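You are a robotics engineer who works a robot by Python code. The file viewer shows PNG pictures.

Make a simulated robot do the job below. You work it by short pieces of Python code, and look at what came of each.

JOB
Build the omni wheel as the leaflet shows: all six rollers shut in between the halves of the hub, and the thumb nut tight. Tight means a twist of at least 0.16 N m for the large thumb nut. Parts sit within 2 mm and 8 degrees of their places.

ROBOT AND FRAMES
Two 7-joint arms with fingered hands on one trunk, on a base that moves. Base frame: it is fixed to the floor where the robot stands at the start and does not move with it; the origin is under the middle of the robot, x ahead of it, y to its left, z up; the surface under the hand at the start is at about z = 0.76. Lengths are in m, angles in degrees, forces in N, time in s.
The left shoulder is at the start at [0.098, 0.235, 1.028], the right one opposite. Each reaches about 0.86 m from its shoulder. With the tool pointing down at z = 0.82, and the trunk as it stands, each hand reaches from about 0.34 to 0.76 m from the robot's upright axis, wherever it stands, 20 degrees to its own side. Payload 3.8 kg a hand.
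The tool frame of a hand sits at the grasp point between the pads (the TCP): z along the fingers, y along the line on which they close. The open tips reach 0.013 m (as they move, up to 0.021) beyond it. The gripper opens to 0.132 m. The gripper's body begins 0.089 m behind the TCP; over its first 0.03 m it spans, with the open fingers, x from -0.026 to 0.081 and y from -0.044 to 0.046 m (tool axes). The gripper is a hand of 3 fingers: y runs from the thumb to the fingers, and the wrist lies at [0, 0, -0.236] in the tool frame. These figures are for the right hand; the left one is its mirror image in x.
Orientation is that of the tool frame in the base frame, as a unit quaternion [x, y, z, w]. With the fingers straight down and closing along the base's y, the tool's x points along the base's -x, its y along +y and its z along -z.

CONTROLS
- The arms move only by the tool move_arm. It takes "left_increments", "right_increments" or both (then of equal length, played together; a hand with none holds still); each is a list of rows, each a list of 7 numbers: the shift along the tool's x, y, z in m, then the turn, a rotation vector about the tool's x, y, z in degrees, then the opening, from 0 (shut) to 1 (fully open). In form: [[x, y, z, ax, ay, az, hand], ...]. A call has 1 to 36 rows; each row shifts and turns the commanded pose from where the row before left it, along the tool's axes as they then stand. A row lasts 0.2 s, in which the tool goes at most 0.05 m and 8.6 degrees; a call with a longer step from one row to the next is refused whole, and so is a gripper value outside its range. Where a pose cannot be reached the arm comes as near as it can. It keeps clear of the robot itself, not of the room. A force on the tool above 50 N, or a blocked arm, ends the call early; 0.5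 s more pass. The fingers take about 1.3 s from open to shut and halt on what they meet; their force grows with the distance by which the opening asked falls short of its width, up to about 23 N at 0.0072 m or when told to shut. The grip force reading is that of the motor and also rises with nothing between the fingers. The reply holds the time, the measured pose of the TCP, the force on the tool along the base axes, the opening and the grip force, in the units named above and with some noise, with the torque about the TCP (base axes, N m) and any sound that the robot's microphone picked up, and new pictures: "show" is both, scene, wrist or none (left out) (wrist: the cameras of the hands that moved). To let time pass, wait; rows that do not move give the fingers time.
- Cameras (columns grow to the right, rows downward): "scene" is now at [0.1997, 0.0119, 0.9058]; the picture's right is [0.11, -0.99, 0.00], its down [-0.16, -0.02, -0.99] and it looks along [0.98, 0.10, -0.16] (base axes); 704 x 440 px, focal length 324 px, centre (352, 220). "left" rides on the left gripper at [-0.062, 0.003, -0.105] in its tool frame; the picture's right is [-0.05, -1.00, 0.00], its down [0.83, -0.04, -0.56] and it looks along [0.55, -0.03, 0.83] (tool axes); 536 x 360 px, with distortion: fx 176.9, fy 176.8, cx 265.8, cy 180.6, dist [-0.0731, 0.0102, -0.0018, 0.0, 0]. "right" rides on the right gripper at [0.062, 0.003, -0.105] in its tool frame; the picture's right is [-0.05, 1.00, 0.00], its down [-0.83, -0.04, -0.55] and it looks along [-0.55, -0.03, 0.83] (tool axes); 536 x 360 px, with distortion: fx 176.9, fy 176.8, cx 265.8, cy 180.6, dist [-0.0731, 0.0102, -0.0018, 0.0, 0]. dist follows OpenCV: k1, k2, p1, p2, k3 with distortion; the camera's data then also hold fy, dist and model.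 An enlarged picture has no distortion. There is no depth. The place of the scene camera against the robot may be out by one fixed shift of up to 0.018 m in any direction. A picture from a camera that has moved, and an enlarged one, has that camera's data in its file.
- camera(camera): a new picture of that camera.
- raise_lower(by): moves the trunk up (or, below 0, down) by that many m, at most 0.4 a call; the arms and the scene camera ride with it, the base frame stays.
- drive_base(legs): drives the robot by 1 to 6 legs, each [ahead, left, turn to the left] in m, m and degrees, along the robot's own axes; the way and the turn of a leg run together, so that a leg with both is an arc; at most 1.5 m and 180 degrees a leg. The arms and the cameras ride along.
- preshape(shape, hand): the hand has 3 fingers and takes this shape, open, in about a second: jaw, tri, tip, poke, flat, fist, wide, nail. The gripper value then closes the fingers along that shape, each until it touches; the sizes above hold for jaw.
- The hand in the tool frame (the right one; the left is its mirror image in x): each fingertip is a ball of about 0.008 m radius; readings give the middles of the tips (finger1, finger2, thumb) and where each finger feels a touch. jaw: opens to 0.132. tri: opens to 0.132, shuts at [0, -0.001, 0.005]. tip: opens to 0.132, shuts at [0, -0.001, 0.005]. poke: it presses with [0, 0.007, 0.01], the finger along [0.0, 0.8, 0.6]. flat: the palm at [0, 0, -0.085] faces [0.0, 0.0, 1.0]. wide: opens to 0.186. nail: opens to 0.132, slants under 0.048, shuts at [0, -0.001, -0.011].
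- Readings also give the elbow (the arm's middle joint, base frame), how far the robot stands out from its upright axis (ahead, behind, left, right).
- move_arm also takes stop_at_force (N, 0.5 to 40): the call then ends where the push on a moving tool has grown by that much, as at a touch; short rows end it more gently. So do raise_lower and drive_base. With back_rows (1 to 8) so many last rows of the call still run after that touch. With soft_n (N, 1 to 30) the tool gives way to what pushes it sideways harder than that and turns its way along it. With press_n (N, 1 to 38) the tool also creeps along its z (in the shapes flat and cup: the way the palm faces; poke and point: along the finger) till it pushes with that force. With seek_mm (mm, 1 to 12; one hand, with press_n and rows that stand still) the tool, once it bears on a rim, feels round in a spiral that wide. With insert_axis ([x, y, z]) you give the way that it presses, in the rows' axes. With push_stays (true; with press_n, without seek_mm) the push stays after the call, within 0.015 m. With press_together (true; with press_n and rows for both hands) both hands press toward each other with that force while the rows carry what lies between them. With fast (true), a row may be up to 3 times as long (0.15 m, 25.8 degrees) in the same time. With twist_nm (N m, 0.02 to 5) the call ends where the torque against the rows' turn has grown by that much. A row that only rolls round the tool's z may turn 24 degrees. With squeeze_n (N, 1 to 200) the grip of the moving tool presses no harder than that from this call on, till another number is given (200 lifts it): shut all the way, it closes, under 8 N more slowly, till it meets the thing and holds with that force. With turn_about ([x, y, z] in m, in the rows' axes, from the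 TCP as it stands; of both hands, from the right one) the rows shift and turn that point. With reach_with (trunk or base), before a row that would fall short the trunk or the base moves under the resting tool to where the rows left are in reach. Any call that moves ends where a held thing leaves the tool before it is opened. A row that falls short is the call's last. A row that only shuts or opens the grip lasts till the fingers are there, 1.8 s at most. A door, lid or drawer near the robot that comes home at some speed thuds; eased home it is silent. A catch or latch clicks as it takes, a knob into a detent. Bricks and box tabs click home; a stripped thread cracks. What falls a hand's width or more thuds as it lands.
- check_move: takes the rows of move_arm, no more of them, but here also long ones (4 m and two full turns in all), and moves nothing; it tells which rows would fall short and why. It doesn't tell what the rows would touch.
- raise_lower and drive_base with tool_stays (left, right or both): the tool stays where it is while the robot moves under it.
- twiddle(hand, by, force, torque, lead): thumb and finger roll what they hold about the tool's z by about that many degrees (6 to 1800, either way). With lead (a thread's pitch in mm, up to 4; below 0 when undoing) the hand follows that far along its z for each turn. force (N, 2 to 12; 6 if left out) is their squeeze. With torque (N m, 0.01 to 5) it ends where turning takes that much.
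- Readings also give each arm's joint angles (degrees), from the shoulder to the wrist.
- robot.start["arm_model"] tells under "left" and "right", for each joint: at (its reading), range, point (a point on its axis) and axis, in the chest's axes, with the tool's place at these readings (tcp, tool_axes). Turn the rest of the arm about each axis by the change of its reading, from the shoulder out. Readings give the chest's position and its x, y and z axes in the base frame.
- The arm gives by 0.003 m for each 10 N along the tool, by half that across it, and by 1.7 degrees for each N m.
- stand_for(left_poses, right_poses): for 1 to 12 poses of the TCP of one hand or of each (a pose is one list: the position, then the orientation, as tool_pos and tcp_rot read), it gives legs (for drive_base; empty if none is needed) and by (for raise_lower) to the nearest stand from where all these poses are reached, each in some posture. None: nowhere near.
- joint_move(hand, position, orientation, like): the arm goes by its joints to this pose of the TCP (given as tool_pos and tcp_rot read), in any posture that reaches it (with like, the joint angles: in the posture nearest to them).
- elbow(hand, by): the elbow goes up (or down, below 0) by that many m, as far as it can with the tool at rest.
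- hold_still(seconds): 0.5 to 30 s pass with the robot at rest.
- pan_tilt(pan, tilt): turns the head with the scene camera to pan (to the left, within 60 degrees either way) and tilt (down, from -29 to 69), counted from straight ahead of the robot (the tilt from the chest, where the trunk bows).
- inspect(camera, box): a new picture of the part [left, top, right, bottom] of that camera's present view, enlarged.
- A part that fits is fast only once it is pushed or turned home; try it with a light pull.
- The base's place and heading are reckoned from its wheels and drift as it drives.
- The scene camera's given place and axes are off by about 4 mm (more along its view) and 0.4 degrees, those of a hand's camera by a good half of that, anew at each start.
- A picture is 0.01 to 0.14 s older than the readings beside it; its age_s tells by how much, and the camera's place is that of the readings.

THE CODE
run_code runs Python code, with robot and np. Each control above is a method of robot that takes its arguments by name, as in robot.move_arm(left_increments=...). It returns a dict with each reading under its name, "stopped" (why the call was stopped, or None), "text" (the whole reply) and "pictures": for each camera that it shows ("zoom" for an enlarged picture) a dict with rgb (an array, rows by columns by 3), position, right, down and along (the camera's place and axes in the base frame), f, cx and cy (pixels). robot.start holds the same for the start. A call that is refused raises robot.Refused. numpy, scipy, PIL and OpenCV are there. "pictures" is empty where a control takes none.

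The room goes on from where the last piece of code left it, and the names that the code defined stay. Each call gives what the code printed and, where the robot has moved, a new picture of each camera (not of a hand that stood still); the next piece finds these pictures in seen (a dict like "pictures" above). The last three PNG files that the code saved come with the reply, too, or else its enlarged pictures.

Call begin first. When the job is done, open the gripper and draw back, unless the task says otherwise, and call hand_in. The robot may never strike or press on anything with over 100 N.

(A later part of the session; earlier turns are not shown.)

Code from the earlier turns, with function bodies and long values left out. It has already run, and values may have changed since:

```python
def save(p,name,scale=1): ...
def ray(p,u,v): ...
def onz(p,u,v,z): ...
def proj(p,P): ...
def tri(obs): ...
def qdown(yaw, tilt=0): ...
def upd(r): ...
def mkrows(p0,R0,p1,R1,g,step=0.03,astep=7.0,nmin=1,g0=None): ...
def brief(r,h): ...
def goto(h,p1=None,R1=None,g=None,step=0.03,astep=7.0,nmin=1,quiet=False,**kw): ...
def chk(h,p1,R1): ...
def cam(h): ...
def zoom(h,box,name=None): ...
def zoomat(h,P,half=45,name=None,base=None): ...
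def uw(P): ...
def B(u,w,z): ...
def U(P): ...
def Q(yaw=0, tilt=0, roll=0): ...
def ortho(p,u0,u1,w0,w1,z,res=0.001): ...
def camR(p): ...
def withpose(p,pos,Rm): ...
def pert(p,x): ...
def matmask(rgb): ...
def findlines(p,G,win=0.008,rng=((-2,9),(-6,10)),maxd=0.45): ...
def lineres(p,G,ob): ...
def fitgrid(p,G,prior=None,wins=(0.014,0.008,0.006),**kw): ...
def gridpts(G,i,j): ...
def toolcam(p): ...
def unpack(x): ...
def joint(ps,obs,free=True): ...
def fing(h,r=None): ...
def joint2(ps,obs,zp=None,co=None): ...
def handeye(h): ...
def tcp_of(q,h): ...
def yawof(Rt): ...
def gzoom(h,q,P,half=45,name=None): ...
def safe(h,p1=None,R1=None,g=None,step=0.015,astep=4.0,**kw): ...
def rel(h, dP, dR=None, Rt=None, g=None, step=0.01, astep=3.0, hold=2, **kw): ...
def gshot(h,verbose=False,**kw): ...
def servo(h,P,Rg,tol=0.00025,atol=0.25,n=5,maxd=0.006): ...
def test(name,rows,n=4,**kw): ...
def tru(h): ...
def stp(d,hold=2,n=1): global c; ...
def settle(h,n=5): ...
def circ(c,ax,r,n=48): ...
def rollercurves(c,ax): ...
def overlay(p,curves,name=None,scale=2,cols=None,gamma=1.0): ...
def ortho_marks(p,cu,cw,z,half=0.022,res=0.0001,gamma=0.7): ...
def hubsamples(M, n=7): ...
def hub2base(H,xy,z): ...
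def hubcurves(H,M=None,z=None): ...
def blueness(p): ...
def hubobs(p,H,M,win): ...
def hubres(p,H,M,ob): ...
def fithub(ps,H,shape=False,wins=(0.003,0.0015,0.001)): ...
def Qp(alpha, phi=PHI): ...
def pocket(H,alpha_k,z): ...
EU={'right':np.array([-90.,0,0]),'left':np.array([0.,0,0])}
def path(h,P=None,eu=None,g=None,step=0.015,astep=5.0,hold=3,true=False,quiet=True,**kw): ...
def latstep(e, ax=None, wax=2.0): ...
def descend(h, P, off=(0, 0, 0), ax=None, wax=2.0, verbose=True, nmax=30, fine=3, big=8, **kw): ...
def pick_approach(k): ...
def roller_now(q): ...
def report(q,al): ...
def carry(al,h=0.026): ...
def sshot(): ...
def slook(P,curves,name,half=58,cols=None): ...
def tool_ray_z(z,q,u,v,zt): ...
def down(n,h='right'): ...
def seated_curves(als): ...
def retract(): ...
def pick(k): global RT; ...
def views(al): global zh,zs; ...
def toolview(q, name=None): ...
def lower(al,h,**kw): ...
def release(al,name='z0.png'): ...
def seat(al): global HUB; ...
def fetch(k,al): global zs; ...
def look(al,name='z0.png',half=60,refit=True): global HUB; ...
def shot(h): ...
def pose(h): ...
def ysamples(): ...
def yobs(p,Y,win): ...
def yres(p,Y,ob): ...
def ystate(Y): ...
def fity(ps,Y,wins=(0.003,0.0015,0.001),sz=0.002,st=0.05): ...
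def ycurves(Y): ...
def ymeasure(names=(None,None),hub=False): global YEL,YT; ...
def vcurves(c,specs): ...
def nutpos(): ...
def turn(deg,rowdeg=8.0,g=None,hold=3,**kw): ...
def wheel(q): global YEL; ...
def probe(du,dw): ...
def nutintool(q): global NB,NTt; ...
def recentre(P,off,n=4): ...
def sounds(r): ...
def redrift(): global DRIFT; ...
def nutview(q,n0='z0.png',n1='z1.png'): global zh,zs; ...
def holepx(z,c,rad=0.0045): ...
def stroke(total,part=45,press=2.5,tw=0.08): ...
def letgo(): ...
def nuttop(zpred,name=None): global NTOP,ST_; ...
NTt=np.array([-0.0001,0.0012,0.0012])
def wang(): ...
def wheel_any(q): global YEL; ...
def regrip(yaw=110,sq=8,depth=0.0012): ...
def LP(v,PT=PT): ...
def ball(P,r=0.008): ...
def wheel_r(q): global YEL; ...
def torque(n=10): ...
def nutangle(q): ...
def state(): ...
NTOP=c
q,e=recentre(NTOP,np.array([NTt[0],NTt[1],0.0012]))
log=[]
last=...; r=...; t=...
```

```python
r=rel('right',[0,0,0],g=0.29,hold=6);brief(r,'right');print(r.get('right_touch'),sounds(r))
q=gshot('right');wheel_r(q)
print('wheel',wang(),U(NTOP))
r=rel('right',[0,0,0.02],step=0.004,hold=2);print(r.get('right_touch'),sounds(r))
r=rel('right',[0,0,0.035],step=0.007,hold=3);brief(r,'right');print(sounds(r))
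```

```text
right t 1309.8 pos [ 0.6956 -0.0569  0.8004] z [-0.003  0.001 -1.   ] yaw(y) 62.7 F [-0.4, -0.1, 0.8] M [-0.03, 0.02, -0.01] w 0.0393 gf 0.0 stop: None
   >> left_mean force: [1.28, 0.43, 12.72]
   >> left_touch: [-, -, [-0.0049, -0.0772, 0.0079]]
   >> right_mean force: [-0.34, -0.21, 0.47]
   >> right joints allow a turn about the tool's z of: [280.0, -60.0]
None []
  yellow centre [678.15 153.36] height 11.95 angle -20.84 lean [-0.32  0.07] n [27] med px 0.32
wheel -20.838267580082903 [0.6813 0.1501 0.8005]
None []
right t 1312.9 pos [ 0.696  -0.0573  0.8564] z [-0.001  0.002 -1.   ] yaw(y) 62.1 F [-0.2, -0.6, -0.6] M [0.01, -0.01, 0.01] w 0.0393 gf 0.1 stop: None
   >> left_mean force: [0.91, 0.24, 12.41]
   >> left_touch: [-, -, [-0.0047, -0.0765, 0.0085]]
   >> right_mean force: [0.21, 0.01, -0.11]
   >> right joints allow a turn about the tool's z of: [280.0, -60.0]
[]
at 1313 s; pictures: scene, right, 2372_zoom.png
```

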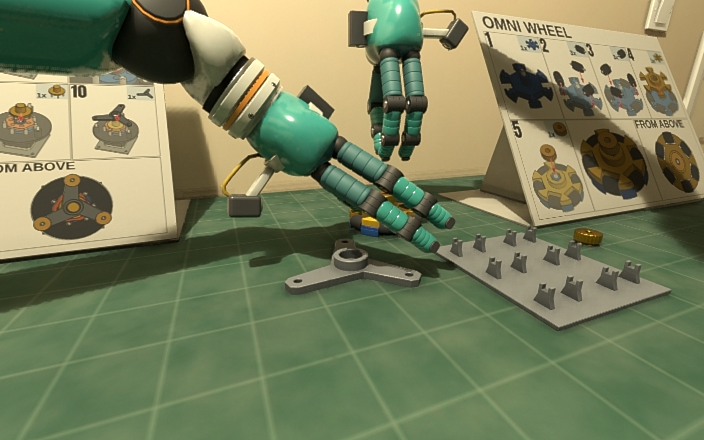

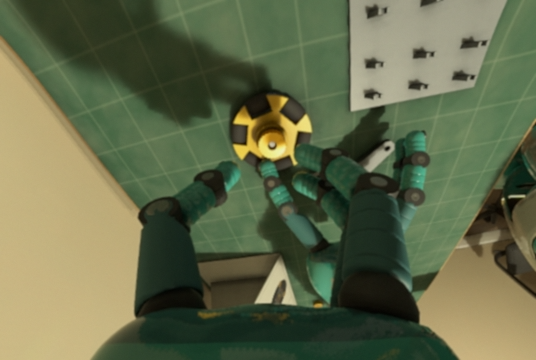

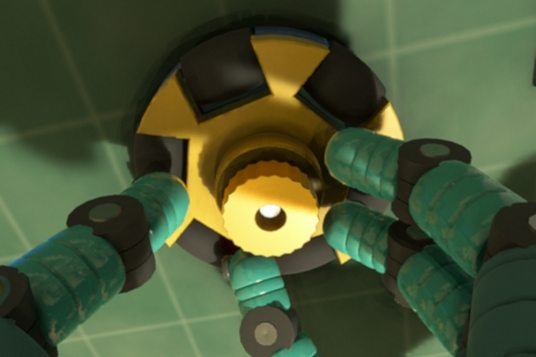

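```python
r=rel('right',[0,0,0.05],step=0.01,hold=3);brief(r,'right')
for i in range(4):
    r=rel('left',[0,0,0.004],step=0.002,hold=2);print(i,r['left_ft_force'],r.get('left_touch'),np.round(U(np.array(r['left_tool_pos'])),4),sounds(r))
r=rel('left',[0,0,0.03],step=0.005,hold=3);brief(r,'left');print(sounds(r))
```

```text
right t 1314.6 pos [ 0.6968 -0.0575  0.907 ] z [-0.001  0.002 -1.   ] yaw(y) 62.1 F [0.2, 0.1, -0.6] M [0.02, 0.03, -0.03] w 0.0393 gf 0.1 stop: None
   >> left_mean force: [1.41, 0.52, 12.43]
   >> left_touch: [-, -, [-0.0052, -0.0757, 0.0087]]
   >> right_mean force: [-0.19, -0.15, -0.08]
   >> right joints allow a turn about the tool's z of: [280.0, -60.0]
0 [1.6, 0.9, 7.8] [None, None, [-0.0051, -0.0756, 0.0088]] [0.6149 0.1799 0.797 ] []
1 [1.8, -0.7, 3.6] [None, None, [-0.0052, -0.0753, 0.0095]] [0.6141 0.1812 0.7999] []
2 [0.0, -1.1, 1.1] [None, None, [-0.006, -0.079, 0.0104]] [0.612  0.1804 0.8003] []
3 [0.5, -0.2, 0.0] None [0.6132 0.1804 0.8045] []
left t 1320.8 pos [ 0.6424 -0.002   0.8349] z [-0.3   -0.699 -0.649] yaw(y) 73.8 F [0.1, -0.1, -0.3] M [0.04, 0.02, -0.02] w 0.1317 gf 0.2 stop: None
   >> left_mean force: [-0.22, -0.24, 0.38]
   >> right_mean force: [0.13, -0.19, 0.19]
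   >> left joints allow a turn about the tool's z of: [240.0, -190.0]
[]
at 1321 s; pictures: scene, right, left
```

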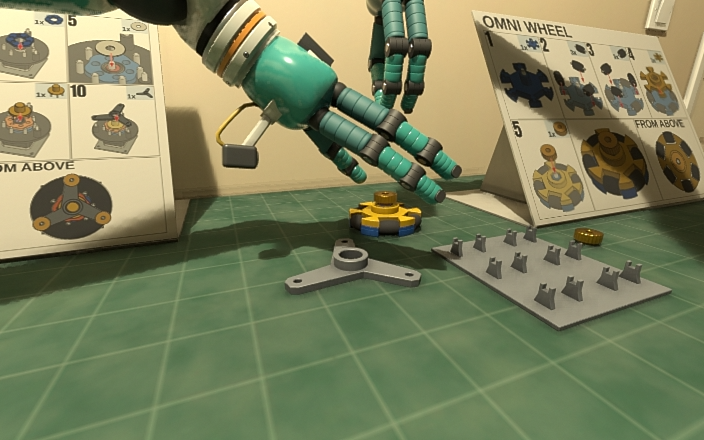

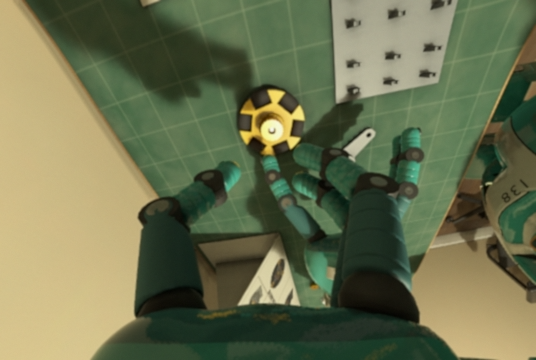

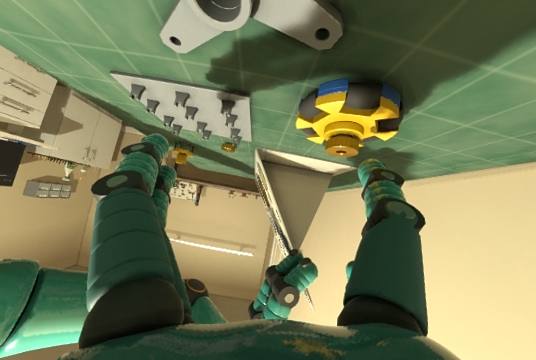

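```python
from PIL import Image
z=robot.inspect(camera='left',box=[275,65,425,165])['pictures']['zoom']['rgb']
Image.fromarray(np.ascontiguousarray(z[::-1,::-1])).save('fin_left.png')
r=path('left',B(0.585,0.31,0.88),step=0.012);print(sounds(r),r['left_ft_force'])
z=robot.inspect(camera='scene',box=[326,172,446,247])['pictures']['zoom']['rgb']
Image.fromarray(z).save('fin_scene.png')
```

```text
[] [0.1, 0.5, 0.4]
at 1324 s; pictures: scene, left, fin_left.png, fin_scene.png
```

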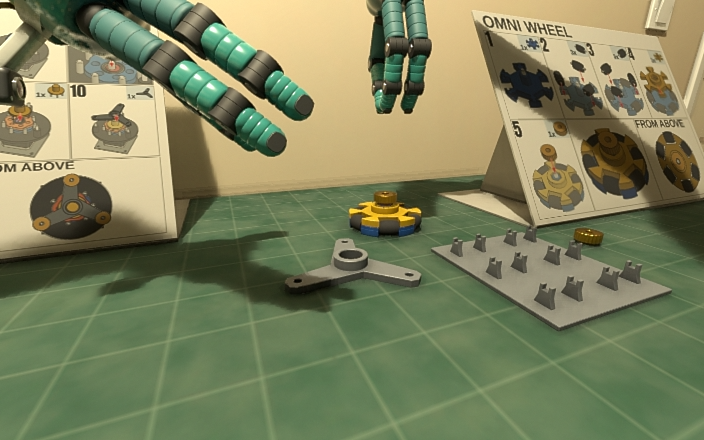

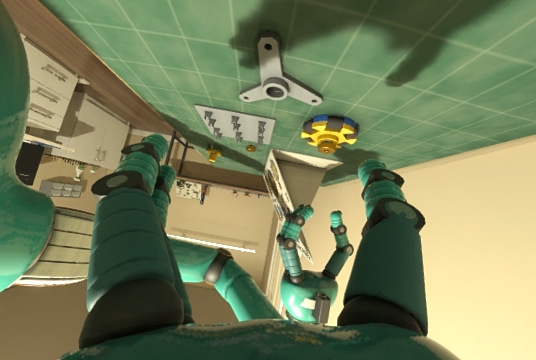

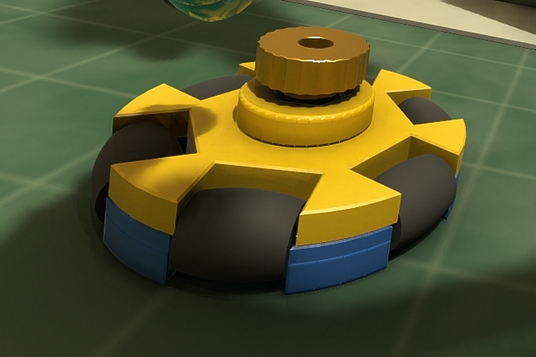

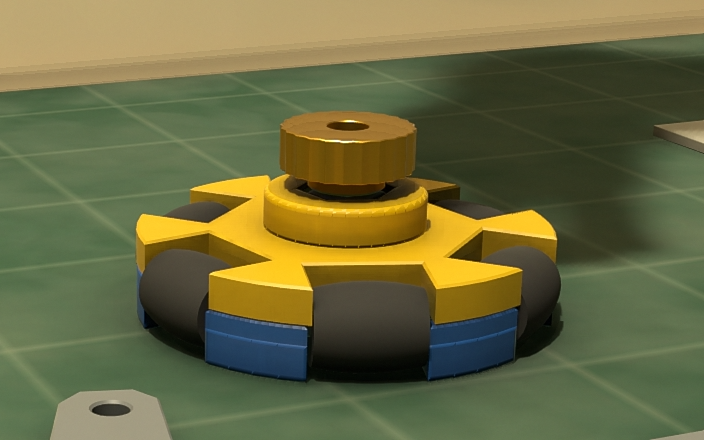

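```python
r=path('left',B(0.56,0.50,0.97),[100,0,0]);print(sounds(r),r['left_ft_force'])
z=robot.inspect(camera='right',box=[212,80,332,160])['pictures']['zoom']['rgb'];Image.fromarray(z).save('fin_top.png')
z=robot.inspect(camera='scene',box=[515,108,704,226])['pictures']['zoom']['rgb'];Image.fromarray(z).save('fin_leaf2.png')
z=robot.inspect(camera='scene',box=[470,5,704,151])['pictures']['zoom']['rgb'];Image.fromarray(z).save('fin_leaf1.png')
```

```text
[] [-0.1, 0.1, 0.0]
at 1328 s; pictures: scene, left, fin_top.png, fin_leaf2.png, fin_leaf1.png
```

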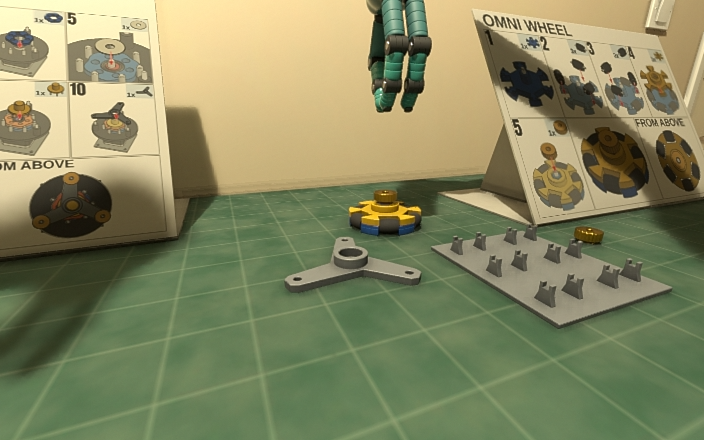

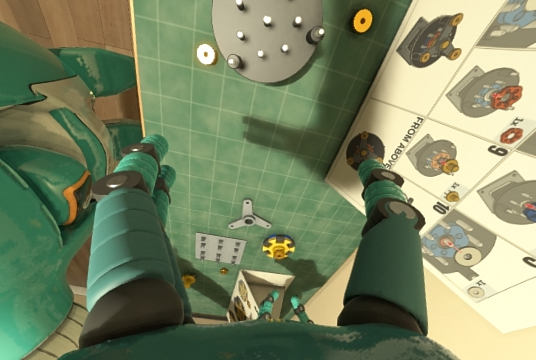

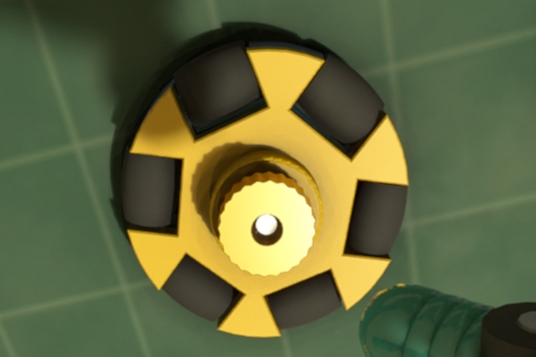

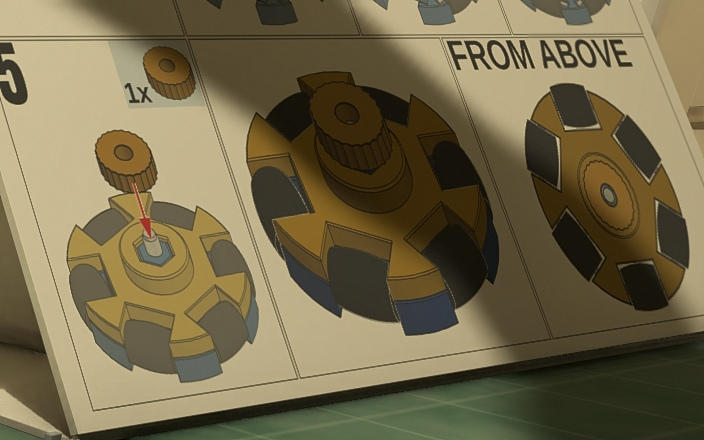

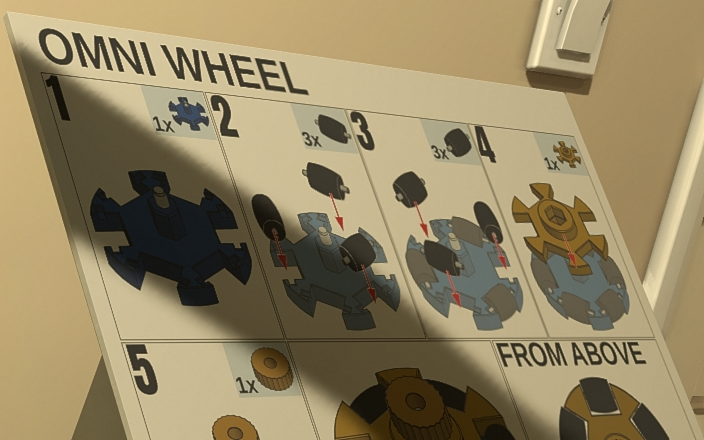

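```python
r=path('right',B(0.62,0.17,0.95),step=0.012);print(sounds(r),r['right_ft_force'])
r=rel('right',[0,0,0],g=1.0,hold=6);brief(r,'right');print(sounds(r))
r=robot.hold_still(seconds=2.0);print(r.get('right_touch'),r.get('left_touch'),sounds(r))
z=robot.inspect(camera='scene',box=[326,172,446,247])['pictures']['zoom']['rgb']
Image.fromarray(z).save('fin_scene2.png')
```

```text
[] [0.0, 0.7, -0.1]
right t 1332.9 pos [ 0.6425 -0.0192  0.9534] z [-0.003  0.001 -1.   ] yaw(y) 62.1 F [-0.1, -0.4, 0.3] M [-0.01, 0.03, -0.02] w 0.1322 gf 0.1 stop: None
   >> left_mean force: [-0.06, -0.13, 0.02]
   >> right_mean force: [-0.03, 0.1, -0.04]
   >> right joints allow a turn about the tool's z of: [270.0, -70.0]
[]
None None []
at 1335 s; pictures: scene, right, fin_scene2.png
```

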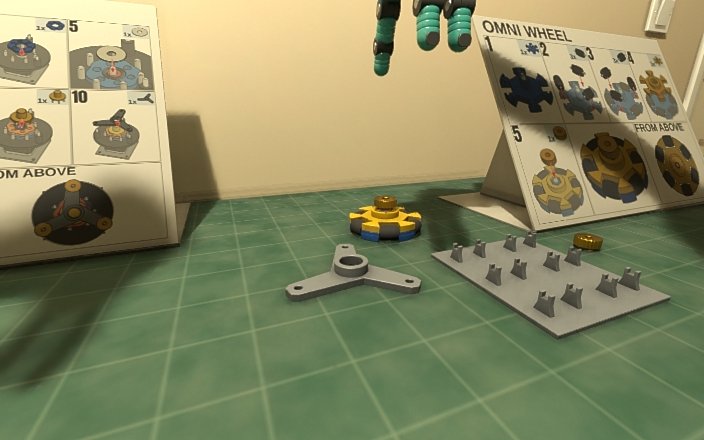

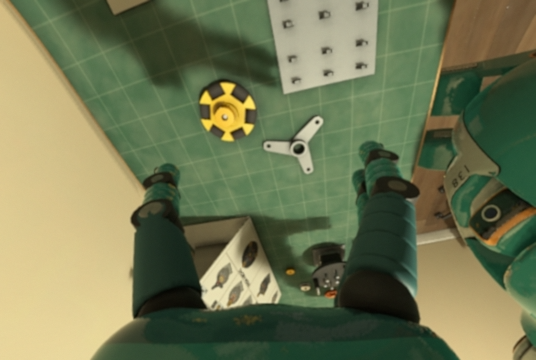

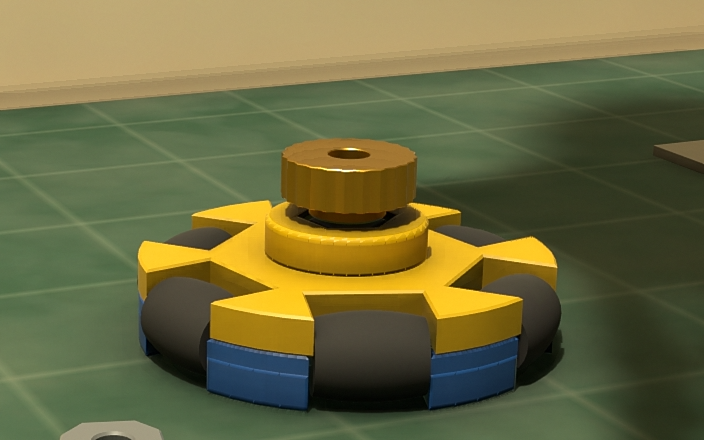

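Request:
hand_in()

```text
Handed in.
```

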